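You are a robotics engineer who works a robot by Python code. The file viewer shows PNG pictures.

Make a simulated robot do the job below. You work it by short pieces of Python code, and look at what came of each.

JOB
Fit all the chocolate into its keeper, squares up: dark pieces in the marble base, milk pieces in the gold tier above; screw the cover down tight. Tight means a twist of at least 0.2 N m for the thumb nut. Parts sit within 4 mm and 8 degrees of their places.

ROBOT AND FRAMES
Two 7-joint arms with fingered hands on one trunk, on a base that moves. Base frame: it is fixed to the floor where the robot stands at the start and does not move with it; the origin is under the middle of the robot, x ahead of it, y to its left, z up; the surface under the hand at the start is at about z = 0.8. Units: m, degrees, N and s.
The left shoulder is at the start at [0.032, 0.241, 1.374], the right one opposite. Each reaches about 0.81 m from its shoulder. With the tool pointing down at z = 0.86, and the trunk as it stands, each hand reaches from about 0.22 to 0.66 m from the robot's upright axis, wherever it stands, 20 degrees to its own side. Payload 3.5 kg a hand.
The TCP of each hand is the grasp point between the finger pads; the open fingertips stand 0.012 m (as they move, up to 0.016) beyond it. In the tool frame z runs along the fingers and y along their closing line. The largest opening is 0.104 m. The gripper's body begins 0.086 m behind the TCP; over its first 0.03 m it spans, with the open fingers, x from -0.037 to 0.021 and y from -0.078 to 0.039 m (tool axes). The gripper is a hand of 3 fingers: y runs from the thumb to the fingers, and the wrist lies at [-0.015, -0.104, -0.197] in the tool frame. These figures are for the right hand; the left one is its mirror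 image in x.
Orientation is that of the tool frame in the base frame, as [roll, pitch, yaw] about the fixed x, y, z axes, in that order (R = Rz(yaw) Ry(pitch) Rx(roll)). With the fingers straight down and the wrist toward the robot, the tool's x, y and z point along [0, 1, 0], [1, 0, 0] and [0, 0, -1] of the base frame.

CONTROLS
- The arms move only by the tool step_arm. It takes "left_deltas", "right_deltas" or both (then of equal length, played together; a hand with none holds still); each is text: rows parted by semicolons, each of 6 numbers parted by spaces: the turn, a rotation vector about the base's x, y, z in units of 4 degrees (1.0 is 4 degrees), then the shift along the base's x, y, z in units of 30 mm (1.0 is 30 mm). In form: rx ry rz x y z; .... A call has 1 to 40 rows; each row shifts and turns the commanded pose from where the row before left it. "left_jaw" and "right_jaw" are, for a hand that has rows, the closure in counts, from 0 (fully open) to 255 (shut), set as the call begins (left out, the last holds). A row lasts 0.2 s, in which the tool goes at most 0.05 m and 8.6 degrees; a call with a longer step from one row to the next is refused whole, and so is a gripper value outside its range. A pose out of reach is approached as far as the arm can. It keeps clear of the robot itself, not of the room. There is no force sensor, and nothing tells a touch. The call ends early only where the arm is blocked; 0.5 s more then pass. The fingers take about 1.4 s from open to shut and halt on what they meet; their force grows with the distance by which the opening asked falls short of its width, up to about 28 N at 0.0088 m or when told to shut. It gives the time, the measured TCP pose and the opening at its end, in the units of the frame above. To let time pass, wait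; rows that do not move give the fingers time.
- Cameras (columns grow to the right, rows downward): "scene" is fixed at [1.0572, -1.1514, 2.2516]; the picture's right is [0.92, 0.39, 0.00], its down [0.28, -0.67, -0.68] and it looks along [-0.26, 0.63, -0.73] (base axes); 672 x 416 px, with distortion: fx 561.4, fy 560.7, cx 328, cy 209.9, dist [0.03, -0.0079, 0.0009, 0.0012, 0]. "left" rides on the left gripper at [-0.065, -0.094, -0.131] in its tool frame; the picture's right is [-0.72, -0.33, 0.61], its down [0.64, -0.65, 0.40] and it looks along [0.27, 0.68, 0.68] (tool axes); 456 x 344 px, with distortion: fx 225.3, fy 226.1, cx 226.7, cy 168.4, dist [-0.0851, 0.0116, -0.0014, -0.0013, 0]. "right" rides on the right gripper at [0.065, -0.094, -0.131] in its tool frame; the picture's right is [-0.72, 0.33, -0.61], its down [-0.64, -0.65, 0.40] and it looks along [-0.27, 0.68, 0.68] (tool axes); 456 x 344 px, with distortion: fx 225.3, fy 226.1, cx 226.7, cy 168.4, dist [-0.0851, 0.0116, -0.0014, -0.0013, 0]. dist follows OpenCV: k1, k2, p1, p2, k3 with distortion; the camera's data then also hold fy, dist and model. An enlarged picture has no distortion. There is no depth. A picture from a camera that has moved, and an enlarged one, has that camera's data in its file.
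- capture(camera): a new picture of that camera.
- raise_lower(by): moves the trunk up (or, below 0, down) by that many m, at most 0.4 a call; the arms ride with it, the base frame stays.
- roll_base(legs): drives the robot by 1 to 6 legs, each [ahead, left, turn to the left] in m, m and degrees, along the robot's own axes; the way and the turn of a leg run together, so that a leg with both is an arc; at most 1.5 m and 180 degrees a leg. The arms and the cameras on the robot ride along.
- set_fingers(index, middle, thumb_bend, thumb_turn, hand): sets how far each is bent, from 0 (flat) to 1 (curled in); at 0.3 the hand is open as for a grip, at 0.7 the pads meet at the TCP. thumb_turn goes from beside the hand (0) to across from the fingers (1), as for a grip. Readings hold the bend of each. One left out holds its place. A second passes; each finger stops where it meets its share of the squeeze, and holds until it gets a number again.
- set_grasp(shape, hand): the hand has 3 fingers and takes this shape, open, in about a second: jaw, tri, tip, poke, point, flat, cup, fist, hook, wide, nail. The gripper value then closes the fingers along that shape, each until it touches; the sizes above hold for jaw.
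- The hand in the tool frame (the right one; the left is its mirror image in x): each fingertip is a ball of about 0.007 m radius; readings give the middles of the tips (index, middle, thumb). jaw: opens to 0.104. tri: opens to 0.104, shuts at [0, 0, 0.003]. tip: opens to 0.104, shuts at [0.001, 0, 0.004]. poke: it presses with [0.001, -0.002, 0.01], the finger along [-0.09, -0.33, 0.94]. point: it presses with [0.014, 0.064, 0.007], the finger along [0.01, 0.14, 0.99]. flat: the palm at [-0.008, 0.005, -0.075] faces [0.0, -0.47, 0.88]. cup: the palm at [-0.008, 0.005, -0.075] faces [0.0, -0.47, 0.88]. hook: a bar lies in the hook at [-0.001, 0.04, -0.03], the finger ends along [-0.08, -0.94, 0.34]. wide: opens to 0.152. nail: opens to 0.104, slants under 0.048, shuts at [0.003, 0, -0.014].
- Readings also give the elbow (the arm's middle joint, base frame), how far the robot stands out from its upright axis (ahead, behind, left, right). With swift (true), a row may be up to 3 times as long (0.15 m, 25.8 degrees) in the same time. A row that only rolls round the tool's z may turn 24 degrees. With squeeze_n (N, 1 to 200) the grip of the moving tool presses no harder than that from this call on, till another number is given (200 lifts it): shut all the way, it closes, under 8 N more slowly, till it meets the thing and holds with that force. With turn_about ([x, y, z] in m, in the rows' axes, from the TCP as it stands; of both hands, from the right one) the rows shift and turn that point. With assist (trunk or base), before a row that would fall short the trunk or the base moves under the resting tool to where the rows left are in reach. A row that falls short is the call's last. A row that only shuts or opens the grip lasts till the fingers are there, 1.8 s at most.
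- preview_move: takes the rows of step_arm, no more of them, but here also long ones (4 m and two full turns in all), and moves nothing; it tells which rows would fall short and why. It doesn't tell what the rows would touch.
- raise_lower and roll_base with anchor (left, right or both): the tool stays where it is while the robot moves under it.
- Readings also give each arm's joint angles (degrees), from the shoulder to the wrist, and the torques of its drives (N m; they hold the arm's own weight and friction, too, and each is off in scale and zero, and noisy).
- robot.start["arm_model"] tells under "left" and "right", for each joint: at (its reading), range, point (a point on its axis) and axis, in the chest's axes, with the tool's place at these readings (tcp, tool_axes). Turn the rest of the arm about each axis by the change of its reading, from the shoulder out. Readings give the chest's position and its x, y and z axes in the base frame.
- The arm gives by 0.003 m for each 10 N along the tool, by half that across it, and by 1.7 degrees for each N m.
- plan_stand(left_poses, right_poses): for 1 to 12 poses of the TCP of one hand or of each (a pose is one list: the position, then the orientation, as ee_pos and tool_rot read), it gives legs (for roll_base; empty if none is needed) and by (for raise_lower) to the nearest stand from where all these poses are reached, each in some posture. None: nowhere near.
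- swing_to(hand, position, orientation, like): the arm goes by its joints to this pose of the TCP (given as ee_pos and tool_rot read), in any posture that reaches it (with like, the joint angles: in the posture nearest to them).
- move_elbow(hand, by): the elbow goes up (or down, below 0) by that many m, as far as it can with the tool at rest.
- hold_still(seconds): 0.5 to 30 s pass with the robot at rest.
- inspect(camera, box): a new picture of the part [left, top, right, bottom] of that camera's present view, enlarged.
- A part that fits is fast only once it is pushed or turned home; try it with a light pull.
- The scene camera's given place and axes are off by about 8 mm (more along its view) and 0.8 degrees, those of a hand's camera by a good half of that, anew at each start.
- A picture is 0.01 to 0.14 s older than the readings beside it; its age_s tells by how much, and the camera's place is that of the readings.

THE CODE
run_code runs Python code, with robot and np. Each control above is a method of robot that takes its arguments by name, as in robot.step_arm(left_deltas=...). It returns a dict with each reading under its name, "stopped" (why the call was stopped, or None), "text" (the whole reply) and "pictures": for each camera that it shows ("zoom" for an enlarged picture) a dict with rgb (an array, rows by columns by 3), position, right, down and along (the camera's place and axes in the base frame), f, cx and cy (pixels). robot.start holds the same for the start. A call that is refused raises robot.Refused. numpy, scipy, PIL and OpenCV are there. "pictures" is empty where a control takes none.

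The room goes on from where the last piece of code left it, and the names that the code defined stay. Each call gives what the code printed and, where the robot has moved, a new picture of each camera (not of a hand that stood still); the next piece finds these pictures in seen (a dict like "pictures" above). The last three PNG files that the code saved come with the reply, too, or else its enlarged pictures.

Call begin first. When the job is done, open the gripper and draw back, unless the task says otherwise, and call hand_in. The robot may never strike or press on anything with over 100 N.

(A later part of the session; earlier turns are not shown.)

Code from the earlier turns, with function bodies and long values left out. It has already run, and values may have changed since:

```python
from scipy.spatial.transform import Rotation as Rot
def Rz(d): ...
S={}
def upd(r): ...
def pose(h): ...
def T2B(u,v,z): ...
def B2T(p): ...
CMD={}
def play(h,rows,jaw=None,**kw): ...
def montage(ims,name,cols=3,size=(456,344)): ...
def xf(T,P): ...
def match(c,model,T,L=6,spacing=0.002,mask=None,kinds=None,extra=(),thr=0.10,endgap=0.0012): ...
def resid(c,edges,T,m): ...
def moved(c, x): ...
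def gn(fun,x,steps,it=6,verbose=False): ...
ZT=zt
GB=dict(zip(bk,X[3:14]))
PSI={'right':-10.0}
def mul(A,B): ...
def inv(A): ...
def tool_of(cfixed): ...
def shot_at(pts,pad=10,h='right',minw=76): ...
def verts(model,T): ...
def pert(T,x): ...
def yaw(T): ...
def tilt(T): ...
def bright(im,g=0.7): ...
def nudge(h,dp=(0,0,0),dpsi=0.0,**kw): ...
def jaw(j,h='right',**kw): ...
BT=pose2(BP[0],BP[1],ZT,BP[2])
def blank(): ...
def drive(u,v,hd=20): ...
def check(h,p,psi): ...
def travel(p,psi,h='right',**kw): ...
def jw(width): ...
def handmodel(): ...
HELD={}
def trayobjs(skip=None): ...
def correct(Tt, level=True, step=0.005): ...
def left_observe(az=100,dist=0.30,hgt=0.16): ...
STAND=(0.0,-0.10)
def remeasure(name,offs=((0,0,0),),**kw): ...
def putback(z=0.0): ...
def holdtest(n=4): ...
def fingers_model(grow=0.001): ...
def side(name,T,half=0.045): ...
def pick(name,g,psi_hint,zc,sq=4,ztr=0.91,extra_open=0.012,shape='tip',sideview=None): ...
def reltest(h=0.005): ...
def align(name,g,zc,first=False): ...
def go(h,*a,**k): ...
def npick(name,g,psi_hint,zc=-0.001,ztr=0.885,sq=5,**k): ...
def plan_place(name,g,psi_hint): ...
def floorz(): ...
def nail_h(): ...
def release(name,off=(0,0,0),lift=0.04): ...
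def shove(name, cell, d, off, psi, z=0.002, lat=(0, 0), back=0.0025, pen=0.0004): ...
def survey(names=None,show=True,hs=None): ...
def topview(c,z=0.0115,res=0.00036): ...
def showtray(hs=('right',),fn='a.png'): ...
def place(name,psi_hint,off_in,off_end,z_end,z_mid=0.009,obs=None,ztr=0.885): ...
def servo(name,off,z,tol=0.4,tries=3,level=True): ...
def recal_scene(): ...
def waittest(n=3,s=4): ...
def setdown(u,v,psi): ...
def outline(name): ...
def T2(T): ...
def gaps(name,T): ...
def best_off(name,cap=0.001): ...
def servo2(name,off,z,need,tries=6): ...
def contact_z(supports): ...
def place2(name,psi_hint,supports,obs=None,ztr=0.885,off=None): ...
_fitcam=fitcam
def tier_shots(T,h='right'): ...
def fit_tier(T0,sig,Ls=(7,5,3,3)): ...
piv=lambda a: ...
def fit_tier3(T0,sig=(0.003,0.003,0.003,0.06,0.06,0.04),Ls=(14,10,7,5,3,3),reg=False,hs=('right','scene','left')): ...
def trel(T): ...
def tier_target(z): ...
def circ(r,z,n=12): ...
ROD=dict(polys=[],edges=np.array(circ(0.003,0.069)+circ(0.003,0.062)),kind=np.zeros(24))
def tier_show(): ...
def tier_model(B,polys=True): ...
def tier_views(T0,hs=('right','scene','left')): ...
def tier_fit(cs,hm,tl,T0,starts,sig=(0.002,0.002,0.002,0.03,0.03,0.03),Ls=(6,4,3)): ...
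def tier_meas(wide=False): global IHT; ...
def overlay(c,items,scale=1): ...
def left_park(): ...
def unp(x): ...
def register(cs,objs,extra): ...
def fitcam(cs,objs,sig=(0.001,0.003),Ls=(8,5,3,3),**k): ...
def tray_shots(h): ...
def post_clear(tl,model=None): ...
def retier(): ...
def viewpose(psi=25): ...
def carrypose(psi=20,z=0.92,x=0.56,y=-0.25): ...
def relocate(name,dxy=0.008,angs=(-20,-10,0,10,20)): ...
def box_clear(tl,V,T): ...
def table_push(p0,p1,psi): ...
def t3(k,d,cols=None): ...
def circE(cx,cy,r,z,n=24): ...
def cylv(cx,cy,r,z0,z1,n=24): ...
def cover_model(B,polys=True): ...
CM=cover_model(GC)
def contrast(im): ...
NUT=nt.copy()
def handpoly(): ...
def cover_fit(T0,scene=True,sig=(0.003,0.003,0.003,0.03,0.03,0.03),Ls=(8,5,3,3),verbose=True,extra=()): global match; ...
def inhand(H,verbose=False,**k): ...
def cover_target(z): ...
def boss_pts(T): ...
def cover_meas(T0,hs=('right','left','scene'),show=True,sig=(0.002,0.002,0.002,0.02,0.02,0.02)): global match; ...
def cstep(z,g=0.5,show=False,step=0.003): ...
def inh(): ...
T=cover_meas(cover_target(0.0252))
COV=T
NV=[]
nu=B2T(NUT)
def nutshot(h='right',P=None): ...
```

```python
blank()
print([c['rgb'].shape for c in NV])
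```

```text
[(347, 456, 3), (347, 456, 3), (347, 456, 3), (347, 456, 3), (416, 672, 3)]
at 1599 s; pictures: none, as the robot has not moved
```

```python
blank()
def star(Ro,Ri,z,N):
    a=np.arange(2*N+1)*np.pi/N; r=np.where(np.arange(2*N+1)%2==0,Ro,Ri); P=np.c_[r*np.cos(a),r*np.sin(a),np.full(2*N+1,z)]; return [(P[i],P[i+1]) for i in range(2*N)]
def nut_model(G,N=12,polys=True):
    Ro,Ri,Rt,H,c=G
    E=circE(0,0,Rt,H)+star(Ro,Ri,0,N)
    a=np.arange(N)*2*np.pi/N
    E+=[(np.array([Ro*np.cos(t),Ro*np.sin(t),0.0]),np.array([Ro*np.cos(t),Ro*np.sin(t),H-c])) for t in a]
    P=[np.vstack([cylv(0,0,Ri-0.0002,0,H-c),cylv(0,0,Rt-0.0002,H-c,H)])] if polys else []
    return dict(polys=P,edges=np.array(E),kind=np.r_[[0]*24,[1]*(2*N),[2]*N])
def silmask(c,model,T,m):
    # keep only ridge edges that lie on the outline
    E=model['edges']; N=(model['kind']==2).sum(); cam=(c['position']-T[0])@T[1]; i0=np.where(model['kind']==2)[0]
    v=E[i0,0][:,:2]-cam[:2]; ang=np.arctan2(np.cross(-cam[:2],v),v@(-cam[:2])); keep={i0[ang.argmin()],i0[ang.argmax()]}
    ok=np.array([(model['kind'][i]!=2) or (i in keep) for i in m['idx']])
    return {k:(v[ok] if k!='tot' else v) for k,v in m.items()}
def nmatch(c,mod,T,L,extra=(),kinds=None):
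    m=match(c,mod,T,L=L,mask=c.get('mask'),spacing=0.001,thr=0.06,extra=extra,kinds=kinds)
    return None if m is None else silmask(c,mod,T,m)
views=[NV[0],NV[2],NV[3],NV[4]]
res=[]
for N in (12,14,16):
  for ph in np.arange(0,1,1/3)*360/N:
    x=np.r_[NUT[0],NUT[1],np.radians(ph),0.012,0.011,0.0100,0.020,0.0015,np.zeros(3*len(views))]
    def Ts(x,k): return (np.array([x[0],x[1],ZT])+x[8+3*k:11+3*k],Rz(np.degrees(x[2])))
    for L in (14,10,6,4,3):
        mod=nut_model(x[3:8],N); MM=[(k,nmatch(c,mod,Ts(x,k),L if c['cam']=='right' else max(3,L//2))) for k,c in enumerate(views)]
        def fun(x):
            E=nut_model(x[3:8],N,False)['edges']; r=np.concatenate([resid(views[k],E,Ts(x,k),m)*m['w'] for k,m in MM]); return np.r_[r,x[8:]/0.0004,(x[7]-0.0015)/0.0003],len(r)
        gn.c=max(0.7,L/4); x=gn(fun,x,np.r_[1e-5,1e-5,1e-3,[1e-5]*(5+3*len(views))],it=2)
    rr=np.concatenate([resid(views[k],nut_model(x[3:8],N,False)['edges'],Ts(x,k),m) for k,m in MM]); q=(np.abs(rr)<0.7).mean()
    res.append((q,N,x)); print(N,round(ph),'q %.2f'%q,x[:2].round(4),round(np.degrees(x[2]),1),(x[3:8]*1000).round(2))
q,NN,x=max(res,key=lambda r:r[0]); GN=x[3:8].copy(); NM=nut_model(GN,NN); NT=(np.array([x[0],x[1],ZT]),Rz(np.degrees(x[2])))
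print((x[8:]*1000).round(1))
montage([overlay(c,[(NM,Ts(x,k),(255,0,0))],1) for k,c in enumerate(views[:3])],'a.png',3,(520,392))
```

```text
12 0 q 0.86 [ 0.9459 -0.037 ] -9.7 [12.97 12.37 10.96 18.77  1.5 ]
12 10 q 0.86 [ 0.9459 -0.037 ] 20.4 [12.97 12.37 10.96 18.77  1.5 ]
12 20 q 0.86 [ 0.9459 -0.037 ] 20.4 [12.97 12.37 10.96 18.77  1.5 ]
14 0 q 0.66 [ 0.9461 -0.0369] 1.5 [12.72 13.03 10.97 18.39  1.5 ]
14 9 q 0.66 [ 0.946  -0.0369] 5.2 [12.77 12.92 10.96 18.5   1.5 ]
14 17 q 0.70 [ 0.9461 -0.0369] 24.5 [12.76 13.   10.98 18.34  1.5 ]
16 0 q 0.68 [ 0.946  -0.0369] -7.0 [12.77 12.85 10.97 18.54  1.5 ]
16 8 q 0.63 [ 0.9461 -0.0369] 11.5 [12.74 12.86 10.96 18.48  1.5 ]
16 15 q 0.67 [ 0.946  -0.0369] 15.6 [12.77 12.8  10.96 18.57  1.5 ]
[ 0.4  0.7  0.6  0.9 -0.1  0.3 -0.8  0.5 -0.4 -0.5 -1.1 -0.8]
at 1599 s; pictures: a.png
```

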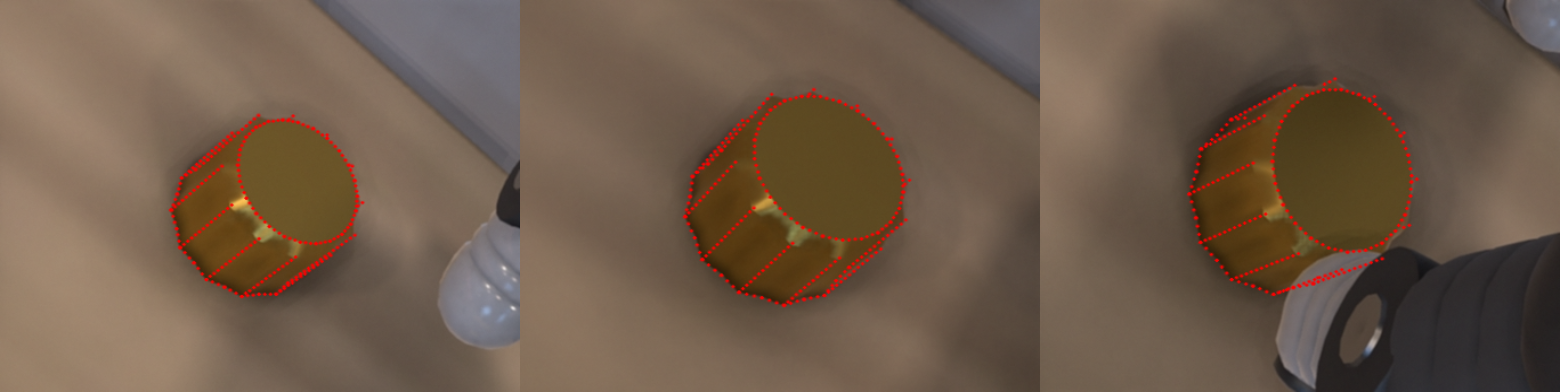

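```python
blank()
GN[4]=0.002; GN[1]=0.0123; NM=nut_model(GN,12)
for psi in (35.4,5.4):
    print(psi,check('right',NT[0]+[0,0,0.0145],psi).split('\n')[0])
def nut_fit(T0,cs,sig=(0.002,0.002,0.0003,1e-4,1e-4,0.1),Ls=(10,6,4,3),extra={}):
    sg=np.array(sig); x=np.zeros(6)
    for L in Ls:
        T=pert(T0,x); MM=[(c,nmatch(c,NM,T,L if c['cam']=='right' else max(3,int(L*0.7)),extra=extra.get(c['cam'],()))) for c in cs]; MM=[m for m in MM if m[1] is not None and len(m[1]['idx'])]
        def fun(x):
            T=pert(T0,x); r=np.concatenate([resid(c,NM['edges'],T,m)*m['w'] for c,m in MM]); return np.r_[r,2*x/sg],len(r)
        gn.c=max(0.7,L/4); x=gn(fun,x,np.array([1e-5]*3+[1e-4]*3),it=2)
    T=pert(T0,x); nut_fit.info=' '.join('%s:%d/%.2f'%(c['cam'][0],len(m['idx']),(np.abs(resid(c,NM['edges'],T,m))<1).mean()) for c,m in MM)
    nut_fit.q=np.mean(np.concatenate([np.abs(resid(c,NM['edges'],T,m))<1 for c,m in MM]))
    return T
def nshot(T,h='right',pad=5): return shot_at(verts(NM,T),pad,h,76 if h!='scene' else 112)
travel(NT[0]+[0,0,0.036],35.4,step=0.01,ang=5)
c=nshot(NT); T=nut_fit(NT,[c]); print(nut_fit.info,(mul(inv(tool_of(c)),T)[0]*1000).round(1), yaw(T))
nudge('right',[0,0,-0.014],step=0.005)
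c2=nshot(NT,pad=15); T=nut_fit(NT,[c2]); print(nut_fit.info,(mul(inv(tool_of(c2)),T)[0]*1000).round(1), yaw(T))
m=overlay(c2,[(NM,T,(255,0,0))],1); m[c2['mask']>0]//=2
montage([overlay(c,[(NM,T,(255,0,0))],1),m,nshot(NT,'scene')['rgb']],'a.png',3,(520,392))
```

```text
35.4 every row is in reach
5.4 every row is in reach
r:90/0.94 [-0.6  0.2 35. ] 20.474675358044646
r:88/0.91 [-0.8 -0.1 20.8] 20.45132751336226
at 1601 s; pictures: scene, right, a.png
```

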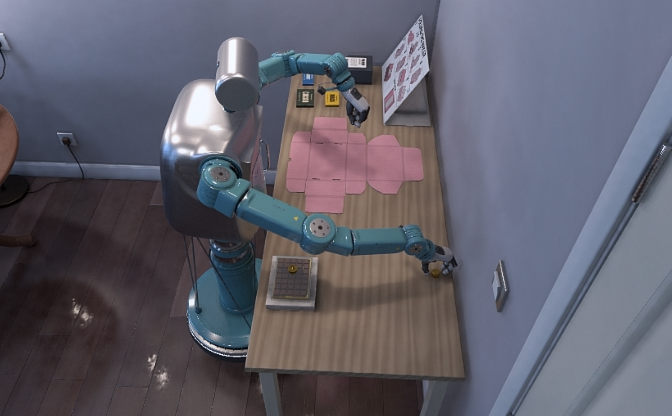

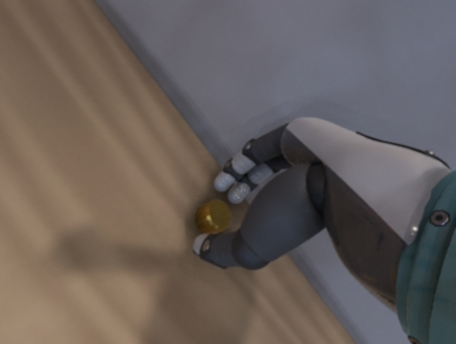

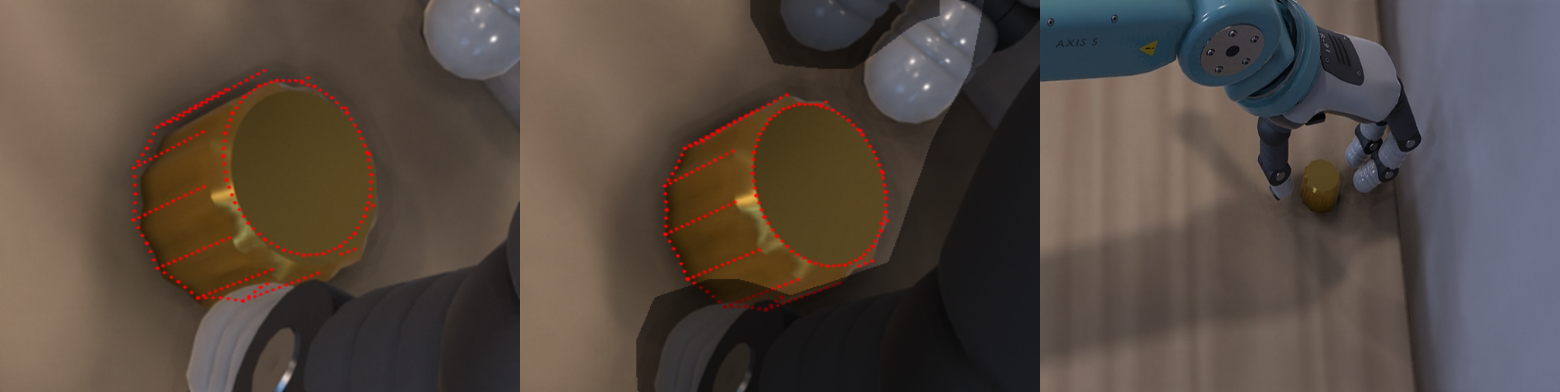

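```python
blank()
R=CMD['right'][1]
nudge('right',R@[-0.0005,0,0]+[0,0,-0.0063],step=0.003)
jaw(jw(0.030),squeeze_n=6); jaw(255,squeeze_n=6); print(S['right_width'],S['right_fingertips'])
jaw(255,squeeze_n=12); print(S['right_width'],S['right_fingertips'])
nudge('right',[0,0,0.012],step=0.004)
print(S['right_width'],S['right_fingertips'],S['right_bend'])
Tn=mul(pose('right'),(np.array([0,0,0.0145]),mul(inv(pose('right')),NT)[1]))
c2=nshot(Tn,pad=15); T=nut_fit(Tn,[c2],sig=(0.002,0.002,0.002,0.05,0.05,0.1)); print(nut_fit.info,(mul(inv(tool_of(c2)),T)[0]*1000).round(1), yaw(T),tilt(T))
m=overlay(c2,[(NM,T,(255,0,0))],1); m[c2['mask']>0]//=2
montage([bright(c2['rgb']),m,nshot(NT,'scene')['rgb']],'a.png',3,(520,392))
```

```text
0.0217 [[0.0092, 0.0185, 0.0038], [-0.008, 0.0156, 0.0038], [-0.0002, -0.0159, 0.0012]]
0.0204 [[0.0091, 0.017, 0.0044], [-0.0088, 0.0167, 0.0031], [-0.0001, -0.0172, 0.0032]]
0.0182 [[0.0091, 0.017, 0.0044], [-0.0093, 0.0164, 0.0036], [-0.0003, -0.0159, 0.0037]] [0.62, 0.64, 0.63, 1.0]
r:49/0.90 [ 0.2  1.3 14.6] 21.043093380710253 1.733679345983336
at 1606 s; pictures: scene, right, a.png
```

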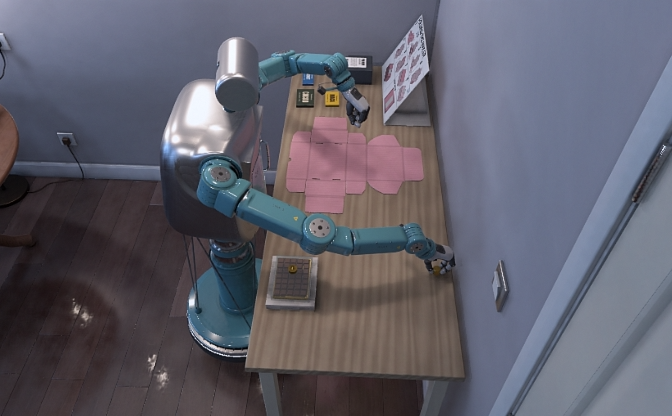

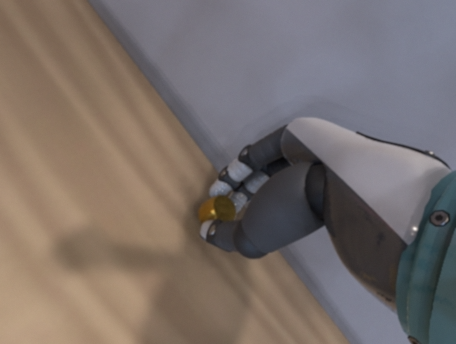

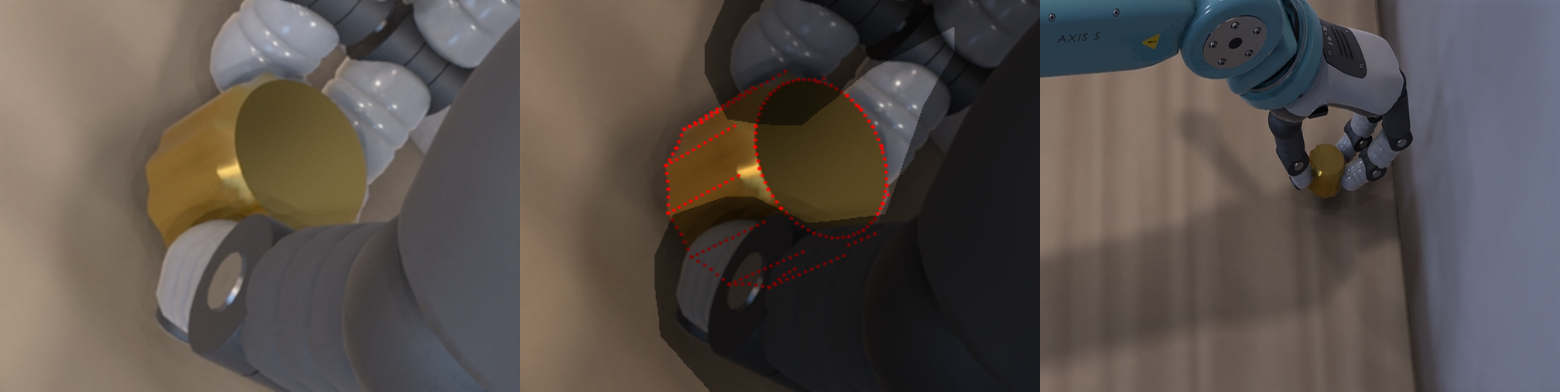

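```python
blank()
HN=mul(inv(tool_of(c2)),T)
def nut_inhand(H,show=False):
    Tn=mul(pose('right'),H); c=nshot(Tn,pad=15); Tn=mul(tool_of(c),H)
    T=nut_fit(Tn,[c],sig=(0.002,0.002,0.002,0.05,0.05,0.1)); Hn=mul(inv(tool_of(c)),T)
    print('t %.0f'%S['clock'],nut_fit.info,(Hn[0]*1000).round(1),'axis',np.degrees(Hn[1][:2,2]).round(1),'w',S['right_width']); nut_inhand.c=c; nut_inhand.T=T
    return Hn
pt=B2T(CMD['right'][0])
travel(T2B(pt[0]-0.02,pt[1],ZT+0.05),30,step=0.012,ang=4); HN=nut_inhand(HN)
carrypose(20,0.92,0.56,-0.25); HN=nut_inhand(HN)
drive(*STAND); HN=nut_inhand(HN)
print(S["right joints allow a turn about the tool's z of"])
ROD0=xf(BT,np.array([0,GB['py'],0]))
for psi in (-90,-70,-50,-20,100,160,200,240):
    print(psi,check('right',ROD0+[0,0,0.09],psi).split('\n')[0][:200])
```

```text
t 1607 r:50/0.96 [-0.   1.3 14.8] axis [0.4 1.5] w 0.0178
t 1610 r:49/0.92 [ 0.1  1.3 14.7] axis [0.2 1.3] w 0.0178
drive None [-0.002 -0.101 20.3  ]
t 1612 r:41/0.98 [ 0.4  0.8 14.4] axis [0.2 0.3] w 0.0186
[160.0, -140.0]
-90 every row is in reach
-70 every row is in reach
-50 every row is in reach
-20 every row is in reach
100 every row is in reach
160 every row is in reach
200 every row is in reach
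240 every row is in reach
at 1612 s; pictures: scene, right, left
```

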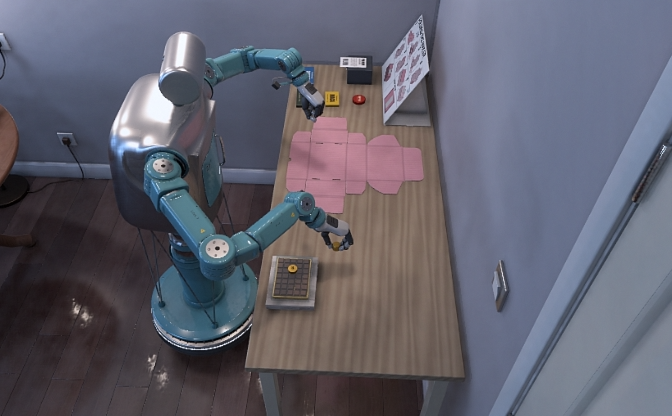

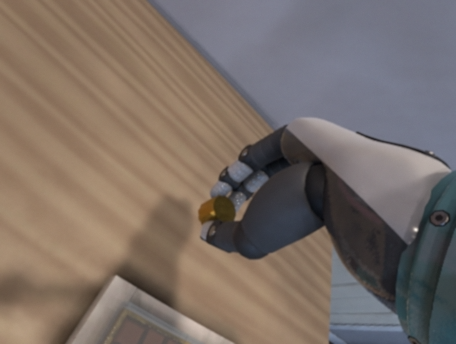

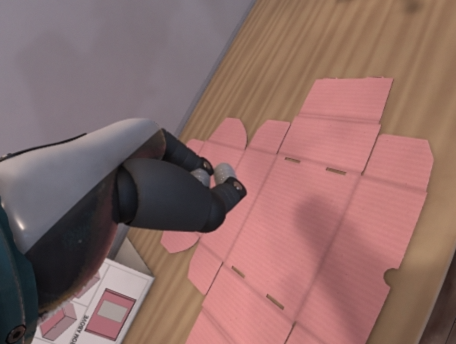

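```python
blank()
left_observe(az=100,dist=0.30,hgt=0.13)
travel(ROD0+[0,0,0.115],20,step=0.015,ang=5)
travel(ROD0+[0,0,0.115],200,step=0.015,ang=7)
print(S['right_joint angles'],B2T(S['right_elbow']))
HN=nut_inhand(HN)
travel(ROD0+[0,0,0.098],200,step=0.006,ang=5)
BOSS=dict(polys=[CM['polys'][1]],edges=CM['edges'],kind=CM['kind'])
def nrel(T):
    t=mul(inv(BT),T); return np.r_[(t[0]-[0,GB['py'],0])*1000,np.degrees(t[1][:2,2]),yaw(T)]
def regs(hs,occ=()):
    hm=handmodel(); tl=pose('right'); X={}
    for h in hs:
        ex=list(occ)+[(BOSS,COV)]+([(hm,tl)] if h!='right' else [])
        sh=tray_shots(h)
        X[h]=_fitcam(sh,trayobjs(),sig=(0.0003,0.0002),extra=ex,verbose=False,Ls=(3,3)) if h=='scene' else register(sh,trayobjs(),ex)
        regs.q[h]=fitcam.q
    return X,hm,tl
regs.q={}
def nut_meas(T0,hs=('right','left','scene'),show=True,sig=(0.002,0.002,0.002,0.04,0.04,0.1)):
    X,hm,tl=regs(hs,[(NM,T0)]); cs=[]
    pts=np.vstack([verts(NM,T0),xf(BT,np.array([[0,.02,.056],[0,.02,.07]]))])
    for h in hs: cs.append(moved(shot_at(pts,4,h,112 if h=='scene' else 76),X[h]))
    T=nut_fit(T0,cs,sig=sig,extra={'left':[(hm,tl)],'scene':[(hm,tl)]})
    tlm=tool_of(cs[0]); HELD['T']=T; HELD['tl']=tlm; Hn=mul(inv(tlm),T); nut_meas.H=Hn; nut_meas.cs=cs
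    print('nut',nrel(T).round(2),nut_fit.info,'| in hand',(Hn[0]*1000).round(1),np.degrees(Hn[1][:2,2]).round(1),'| reg',{h[0]:round(regs.q[h],2) for h in hs})
    if show:
        ims=[bright(c['rgb']) for c in cs]+[overlay(c,[(NM,T,(255,0,0)),(ROD,BT,(0,255,0))],1) for c in cs]
        montage(ims,'a.png',len(cs),(480,360))
    return T
T=nut_meas(mul(pose('right'),HN))
```

```text
[95.9, 46.2, -96.1, 85.4, 112.6, -110.1, -137.9] [ 0.30575262 -0.53823298  1.1561    ]
t 1625 r:48/0.90 [ 0.4  0.5 14.2] axis [0.4 1.1] w 0.018
nut [  -0.6    -0.83   82.85   -1.29   -0.56 -172.16] r:47/0.66 l:85/0.89 s:78/1.00 | in hand [ 0.   0.9 15. ] [0.4 1.3] | reg {'r': np.float64(0.89), 'l': np.float64(0.86), 's': np.float64(0.95)}
at 1626 s; pictures: scene, right, left, a.png
```

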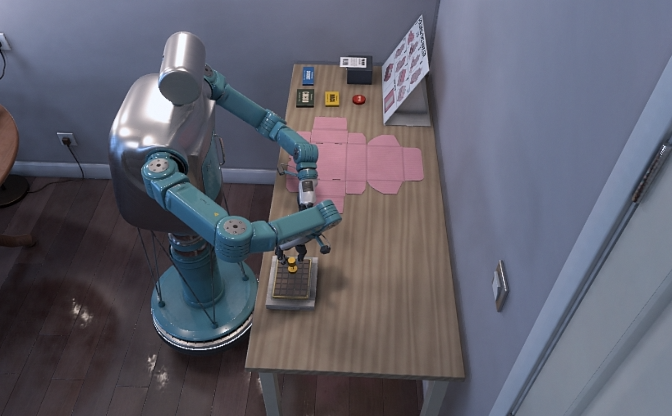

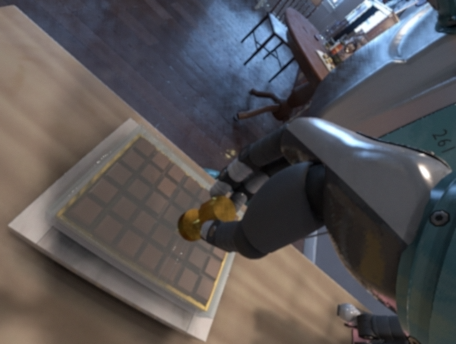

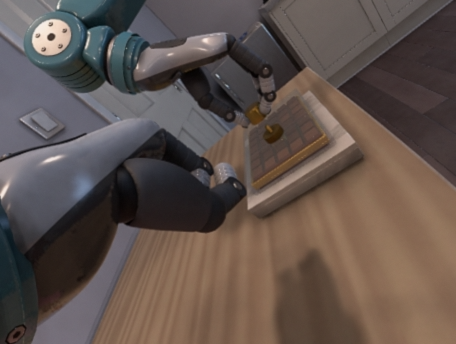

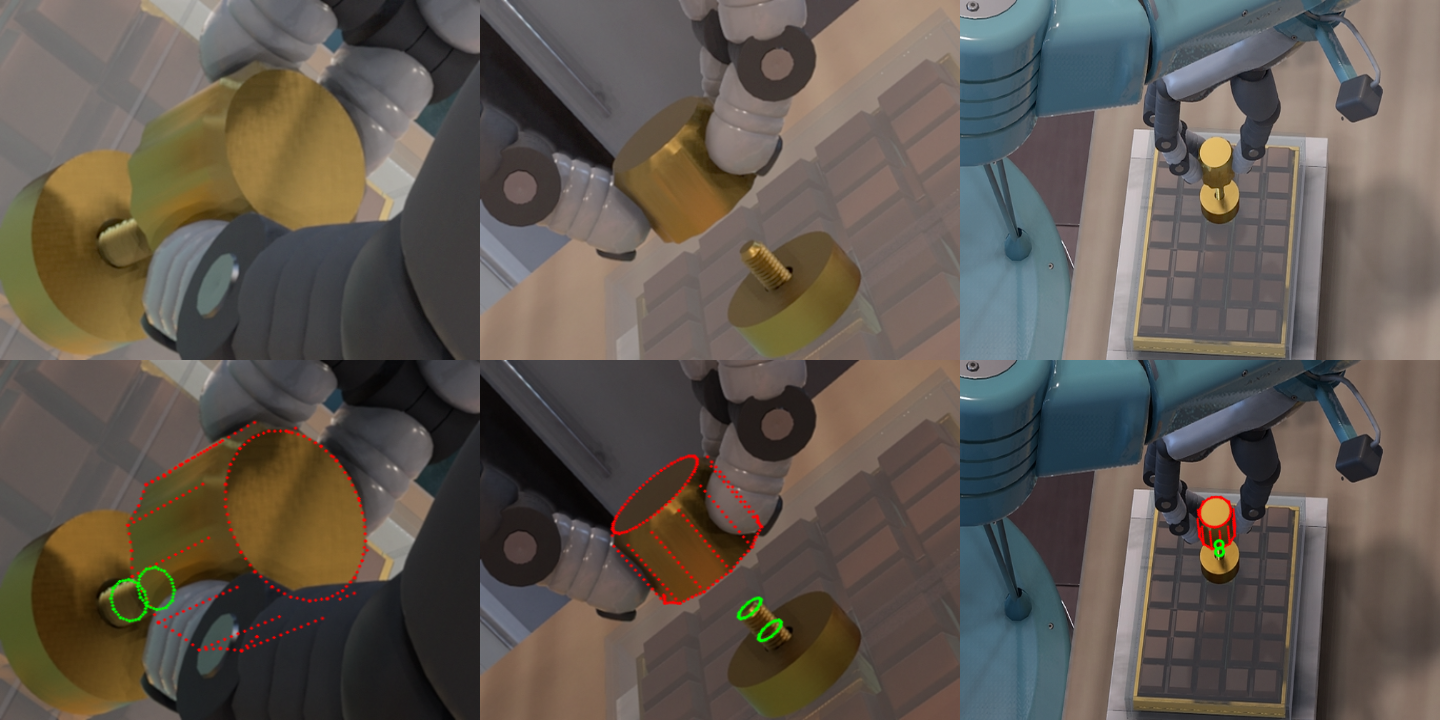

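```python
blank()
def nstep(z,g=0.6,gt=0.6,show=False,step=0.003):
    T=HELD['T']; ax=T[1][:,2]; rv=np.cross(ax,[0,0,1.])*gt; R=Rot.from_rotvec(rv).as_matrix()@T[1]
    want=np.r_[T[0][:2]+g*(ROD0-T[0])[:2],ZT+z]; Tn=(want,R)
    correct(Tn,level=True,step=step)
    return nut_meas(Tn,show=show)
T=nstep(0.076); T=nstep(0.072); T=nstep(0.0705,show=True)
print(S['right_joint torques'])
```

```text
nut [   0.27    0.02   76.99   -0.98   -0.78 -173.27] r:48/0.85 l:87/0.90 s:73/1.00 | in hand [ 0.1  1.  15. ] [0.7 1.5] | reg {'r': np.float64(0.89), 'l': np.float64(0.84), 's': np.float64(0.95)}
nut [  -0.28   -0.21   71.76    0.2    -0.04 -173.51] r:47/0.66 l:83/0.94 s:73/0.93 | in hand [ 0.1  1.  15.2] [0.5 1.4] | reg {'r': np.float64(0.9), 'l': np.float64(0.85), 's': np.float64(0.95)}
nut [  -0.29   -0.34   70.4     0.18   -0.27 -173.6 ] r:48/0.73 l:93/0.81 s:72/0.99 | in hand [ 0.1  1.  15. ] [0.8 1.3] | reg {'r': np.float64(0.88), 'l': np.float64(0.83), 's': np.float64(0.95)}
[8.98, -0.23, 6.55, -0.38, 0.15, -0.56, -0.03]
at 1628 s; pictures: scene, right, a.png
```

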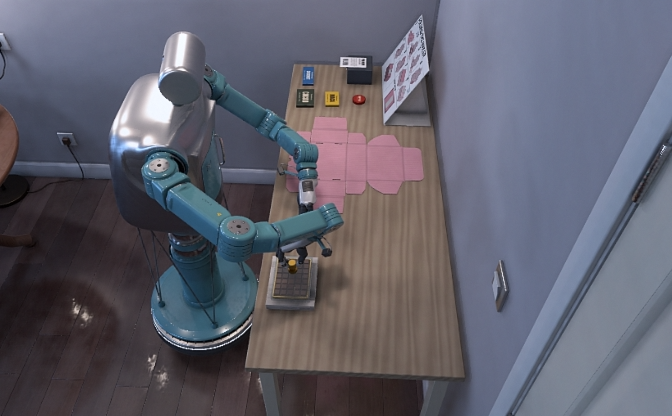

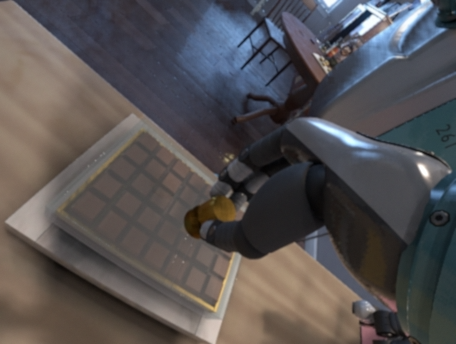

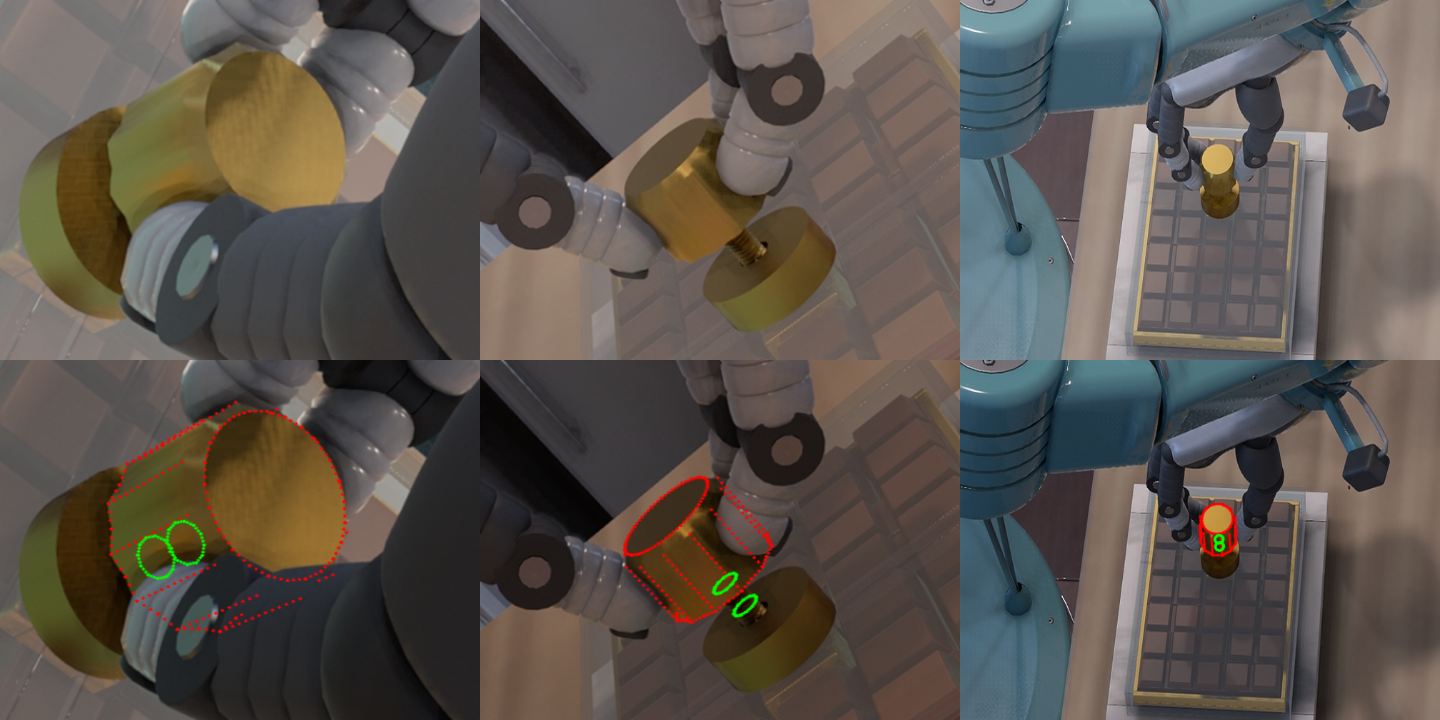

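```python
blank()
for z in (0.0688,0.0673,0.0658,0.0643,0.0628,0.0613,0.060):
    T=nstep(z,0.5,0.3,show=False); print('    ',S['right_joint torques'],'cmd z %.1f tool z %.1f'%((CMD['right'][0][2]-ZT)*1000,(HELD['tl'][0][2]-ZT)*1000))
    if nrel(T)[2]-z*1000>0.8: print('stopped'); break
T=nut_meas(T)
```

```text
nut [   0.69   -0.14   68.56    0.23   -1.32 -175.1 ] r:47/0.85 l:80/0.89 s:74/1.00 | in hand [ 0.1  1.  14.7] [2.2 0.8] | reg {'r': np.float64(0.9), 'l': np.float64(0.83), 's': np.float64(0.95)}
     [9.48, 0.51, 6.03, -0.83, -0.06, -0.18, -0.02] cmd z 83.3 tool z 83.3
nut [   0.69   -0.12   68.6     0.1    -1.47 -175.15] r:47/0.85 l:79/0.90 s:73/0.97 | in hand [ 0.1  1.  14.7] [2.5 0.9] | reg {'r': np.float64(0.89), 'l': np.float64(0.82), 's': np.float64(0.95)}
     [8.47, 0.36, 6.37, -0.45, -0.11, -0.13, 0.01] cmd z 82.0 tool z 83.3
stopped
nut [   0.7    -0.11   68.61    0.11   -1.53 -175.07] r:47/0.81 l:79/0.90 s:73/0.99 | in hand [ 0.   1.  14.7] [2.5 0.9] | reg {'r': np.float64(0.89), 'l': np.float64(0.83), 's': np.float64(0.95)}
at 1629 s; pictures: scene, a.png
```

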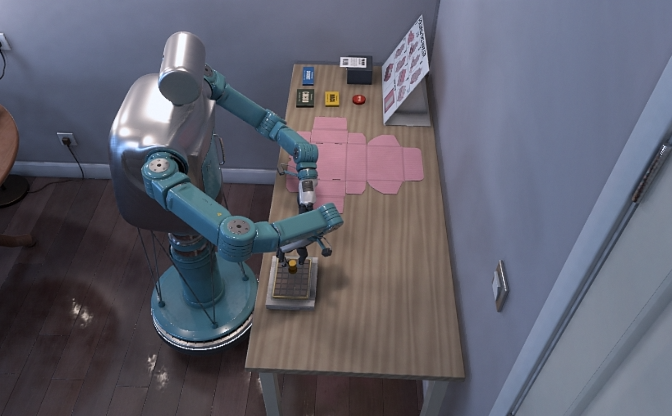

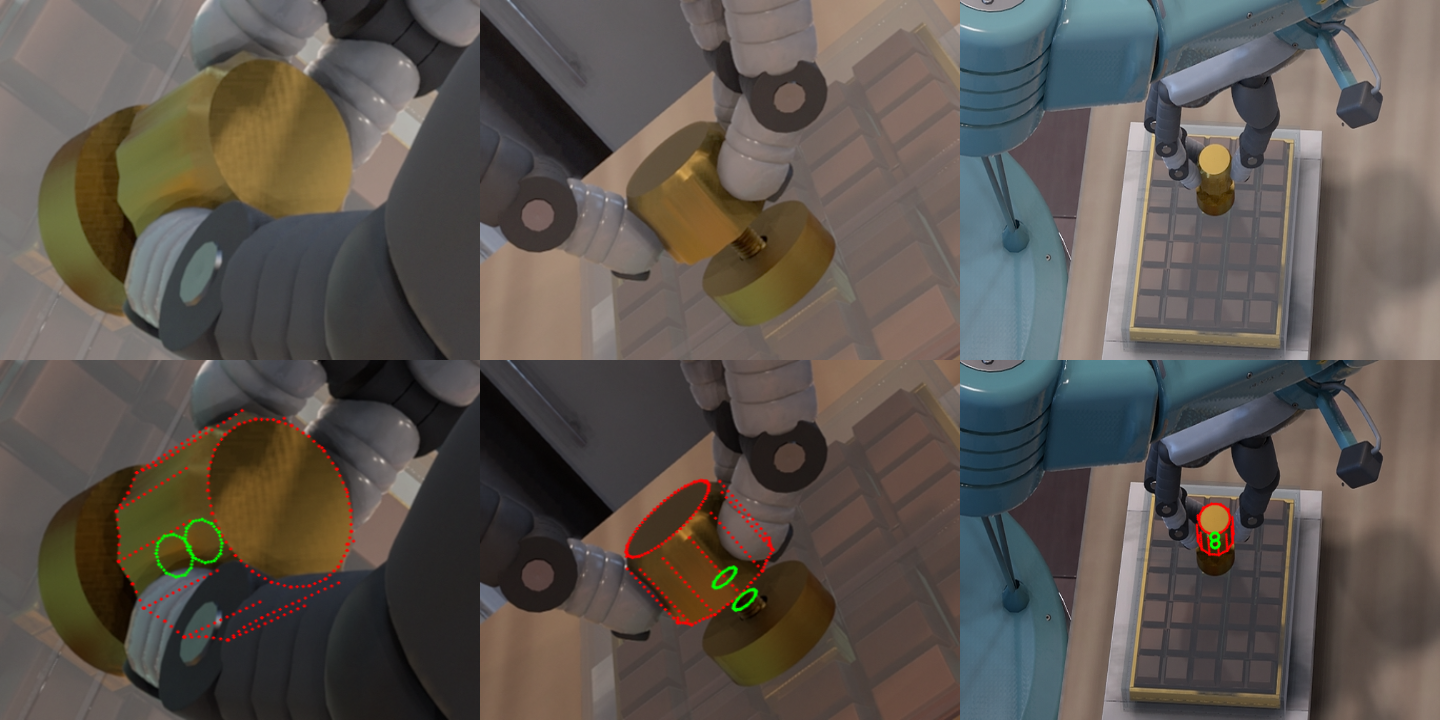

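```python
blank()
nudge('right',[0,0,0.003],step=0.003); T=nut_meas(T,show=False)
T=nstep(0.0705,0.6,0.8); print('    ',S['right_joint torques'])
T=nstep(0.0700,0.5,0.5); print('    ',S['right_joint torques'])
```

```text
nut [   0.77   -0.37   70.06   -0.3    -0.58 -175.71] r:49/0.82 l:91/0.82 s:78/0.99 | in hand [ 0.2  0.9 15. ] [1.6 1.2] | reg {'r': np.float64(0.9), 'l': np.float64(0.84), 's': np.float64(0.94)}
nut [  -0.2    -0.73   70.3    -0.03    0.85 -174.8 ] r:49/0.67 l:96/0.77 s:77/0.86 | in hand [ 0.3  0.7 15. ] [0.6 1.5] | reg {'r': np.float64(0.9), 'l': np.float64(0.83), 's': np.float64(0.95)}
     [8.97, 0.37, 6.71, -0.32, 0.22, -0.53, -0.01]
nut [  -0.47    0.02   69.92   -0.38    1.16 -173.97] r:47/0.68 l:83/0.86 s:81/0.98 | in hand [ 0.3  0.7 15. ] [0.4 1.8] | reg {'r': np.float64(0.91), 'l': np.float64(0.83), 's': np.float64(0.94)}
     [9.03, -0.61, 6.66, -0.34, 0.22, -0.56, 0.02]
at 1631 s; pictures: scene
```

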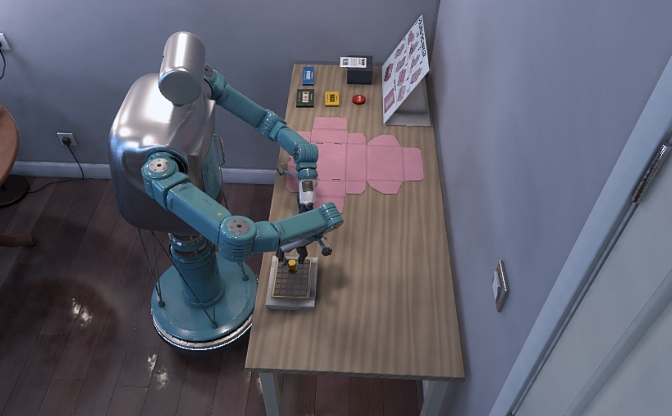

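```python
blank()
for z in (0.0686,0.0675,0.066,0.0645,0.063):
    T=nstep(z,0.15,0.3,show=False); print('    ',S['right_joint torques'],'cmd z %.1f tool z %.1f'%((CMD['right'][0][2]-ZT)*1000,(HELD['tl'][0][2]-ZT)*1000))
    if nrel(T)[2]-z*1000>0.7: print('stopped'); break
T=nut_meas(T)
```

```text
nut [   0.36    0.42   68.59   -0.21    0.8  -173.91] r:49/0.71 l:97/0.78 s:77/1.00 | in hand [ 0.2  0.8 15.2] [0.1 1.7] | reg {'r': np.float64(0.91), 'l': np.float64(0.83), 's': np.float64(0.95)}
     [9.14, -0.57, 6.61, -0.6, 0.17, -0.62, -0.05] cmd z 83.8 tool z 83.8
nut [  -0.23    0.21   67.59   -0.17    0.4  -173.49] r:49/0.80 l:88/0.70 s:77/0.91 | in hand [ 0.2  1.  15.2] [0.1 1.6] | reg {'r': np.float64(0.9), 'l': np.float64(0.82), 's': np.float64(0.94)}
     [8.89, 0.18, 6.85, -0.78, 0.31, -0.71, -0.03] cmd z 82.7 tool z 82.8
nut [  -0.11    0.37   66.02   -0.07    0.48 -173.52] r:49/0.61 l:92/0.82 s:77/0.99 | in hand [ 0.2  0.8 15.2] [-0.1  1.5] | reg {'r': np.float64(0.89), 'l': np.float64(0.82), 's': np.float64(0.94)}
     [9.12, -0.69, 6.47, -0.98, 0.18, -0.55, -0.02] cmd z 81.2 tool z 81.2
nut [   0.42    0.16   64.92    0.39    0.73 -173.98] r:50/0.60 l:81/0.90 s:77/1.00 | in hand [ 0.3  0.9 15.1] [-0.3  1.1] | reg {'r': np.float64(0.89), 'l': np.float64(0.83), 's': np.float64(0.95)}
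     [9.42, -0.38, 6.88, -0.54, 0.02, -0.25, 0.01] cmd z 79.6 tool z 80.0
nut [  -0.08    0.16   63.09    0.43    0.27 -173.55] r:50/0.56 l:81/0.89 s:74/1.00 | in hand [ 0.2  1.2 15.3] [0.2 1.1] | reg {'r': np.float64(0.89), 'l': np.float64(0.81), 's': np.float64(0.94)}
     [9.07, 0.15, 7.11, -0.48, 0.08, -0.18, -0.03] cmd z 77.7 tool z 78.3
nut [  -0.06    0.14   63.09    0.43    0.25 -173.72] r:50/0.68 l:84/0.88 s:74/1.00 | in hand [ 0.2  1.1 15.3] [0.2 1.1] | reg {'r': np.float64(0.89), 'l': np.float64(0.82), 's': np.float64(0.94)}
at 1633 s; pictures: scene, right, a.png
```

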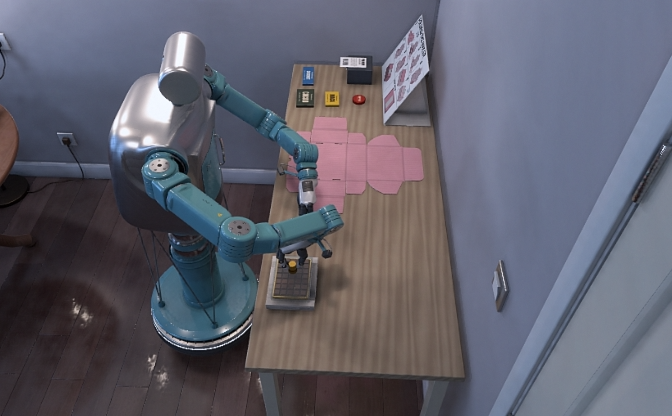

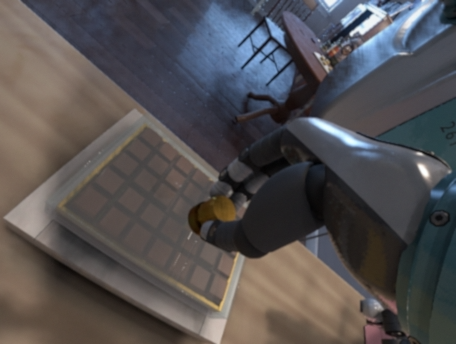

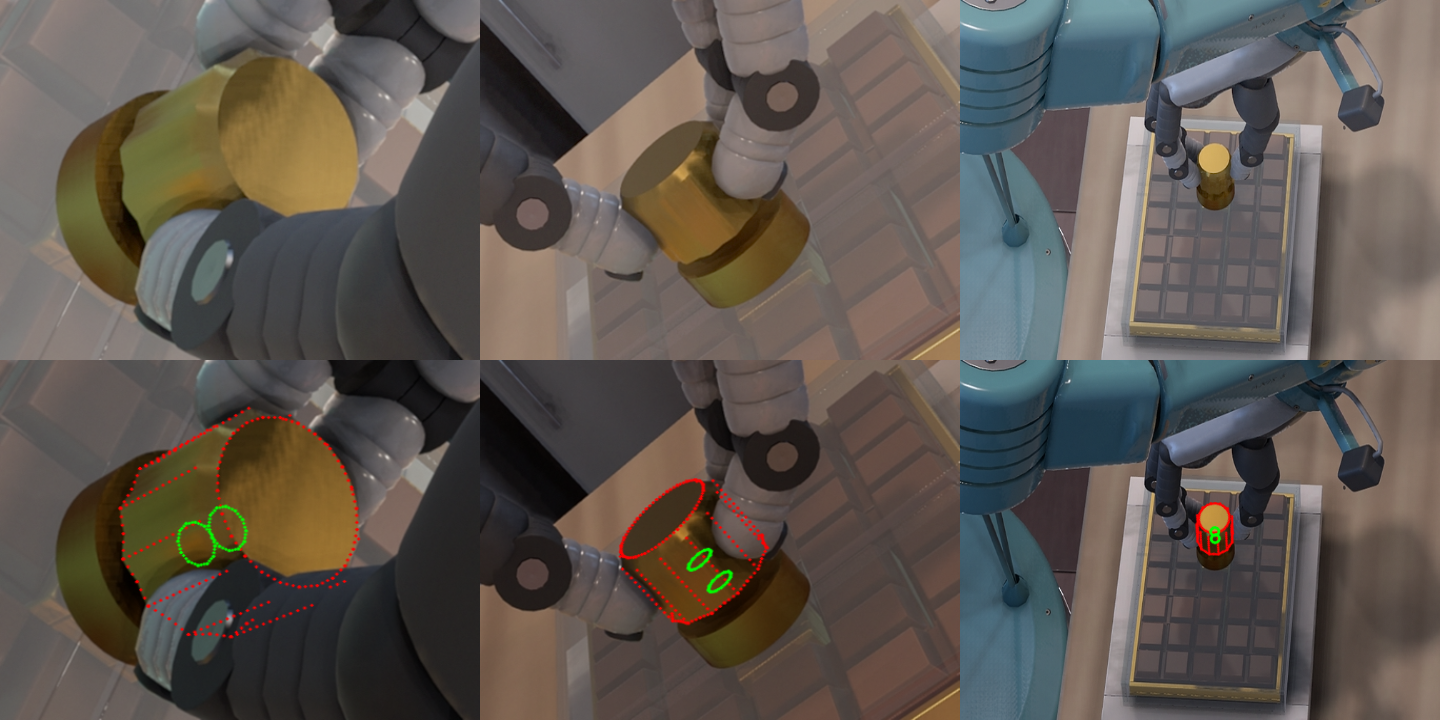

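```python
blank()
def nline(): print('    ',S['right_joint torques'],'cmd z %.1f tool z %.1f'%((CMD['right'][0][2]-ZT)*1000,(HELD['tl'][0][2]-ZT)*1000),'w',S['right_width'],'psi',round(PSI['right'],1))
nudge('right',[0,0,-0.001]); T=nut_meas(T,show=False); nline()
if nrel(T)[2]<62.5:
    nudge('right',[0,0,-0.001]); T=nut_meas(T,show=False); nline()
print(CMD['right'][1].round(4))
```

```text
nut [  -0.06    0.14   63.09    0.51    0.28 -173.88] r:49/0.67 l:82/0.87 s:75/1.00 | in hand [ 0.2  1.2 15.1] [0.1 0.9] | reg {'r': np.float64(0.89), 'l': np.float64(0.83), 's': np.float64(0.94)}
     [8.45, 0.18, 6.36, -0.35, 0.04, -0.07, -0.06] cmd z 76.7 tool z 78.1 w 0.0168 psi 200.0
[[ 0.3423 -0.9393 -0.0229]
 [-0.9396 -0.342  -0.0135]
 [ 0.0049  0.0262 -0.9996]]
at 1634 s; pictures: scene
```

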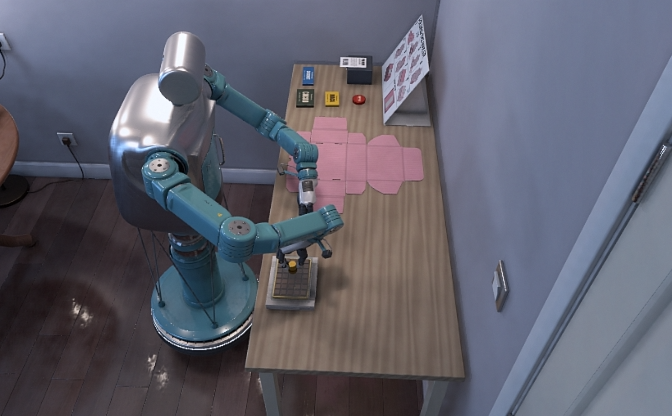

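```python
blank()
```

```text
at 1634 s; pictures: none, as the robot has not moved
```

```python
blank()
def turn(dpsi,dz=0.0,off=(0.0002,0.0011,0.015),ang=7.0,dxy=(0,0)):
    p0,R0_=CMD['right']; c=p0+R0_@np.array(off); n=int(np.ceil(abs(dpsi)/ang)); rows=[]; pp_=p0
    for k in range(1,n+1):
        p=c+Rz(dpsi*k/n)@(p0-c)+np.r_[dxy,dz]*k/n; rows.append(np.r_[0,0,dpsi/n/4,(p-pp_)/0.03]); pp_=p
    r=play('right',rows); CMD['right']=(pp_,Rz(dpsi)@R0_); PSI['right']+=dpsi
    if r['stopped'] or np.linalg.norm(pose('right')[0]-pp_)>0.005: print('ERR',r['stopped'],(pose('right')[0]-pp_)*1000); raise RuntimeError(r['text'])
    return r
def turned(T,dpsi,dz=0): return (T[0]+[0,0,dz],Rz(dpsi)@T[1])
ONROD=(0.0007,0.0007,0.002,0.02,0.02,0.1)
for i in range(2):
    turn(-45,dz=-0.0001); T=nut_meas(turned(T,-45),show=(i==1),sig=ONROD); nline()
```

```text
nut [  0.21   0.17  63.02   0.25  -0.08 144.75] r:41/0.83 l:79/0.85 s:7/0.86 | in hand [ 0.1  1.  14.5] [0.3 1.2] | reg {'r': np.float64(0.88), 'l': np.float64(0.86), 's': np.float64(0.97)}
     [7.73, 1.01, 7.08, -0.2, 0.32, -0.34, 0.06] cmd z 76.6 tool z 77.5 w 0.0182 psi 155.0
nut [ 0.39  0.17 62.75  0.28 -0.17 98.72] r:42/0.81 l:27/0.70 | in hand [ 0.5  1.3 14.8] [0.  1.7] | reg {'r': np.float64(0.94), 'l': np.float64(0.87), 's': np.float64(0.99)}
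     [5.6, 1.74, 6.61, 0.35, 0.39, -0.58, 0.09] cmd z 76.5 tool z 77.5 w 0.0187 psi 110.0
at 1637 s; pictures: scene, right, a.png
```

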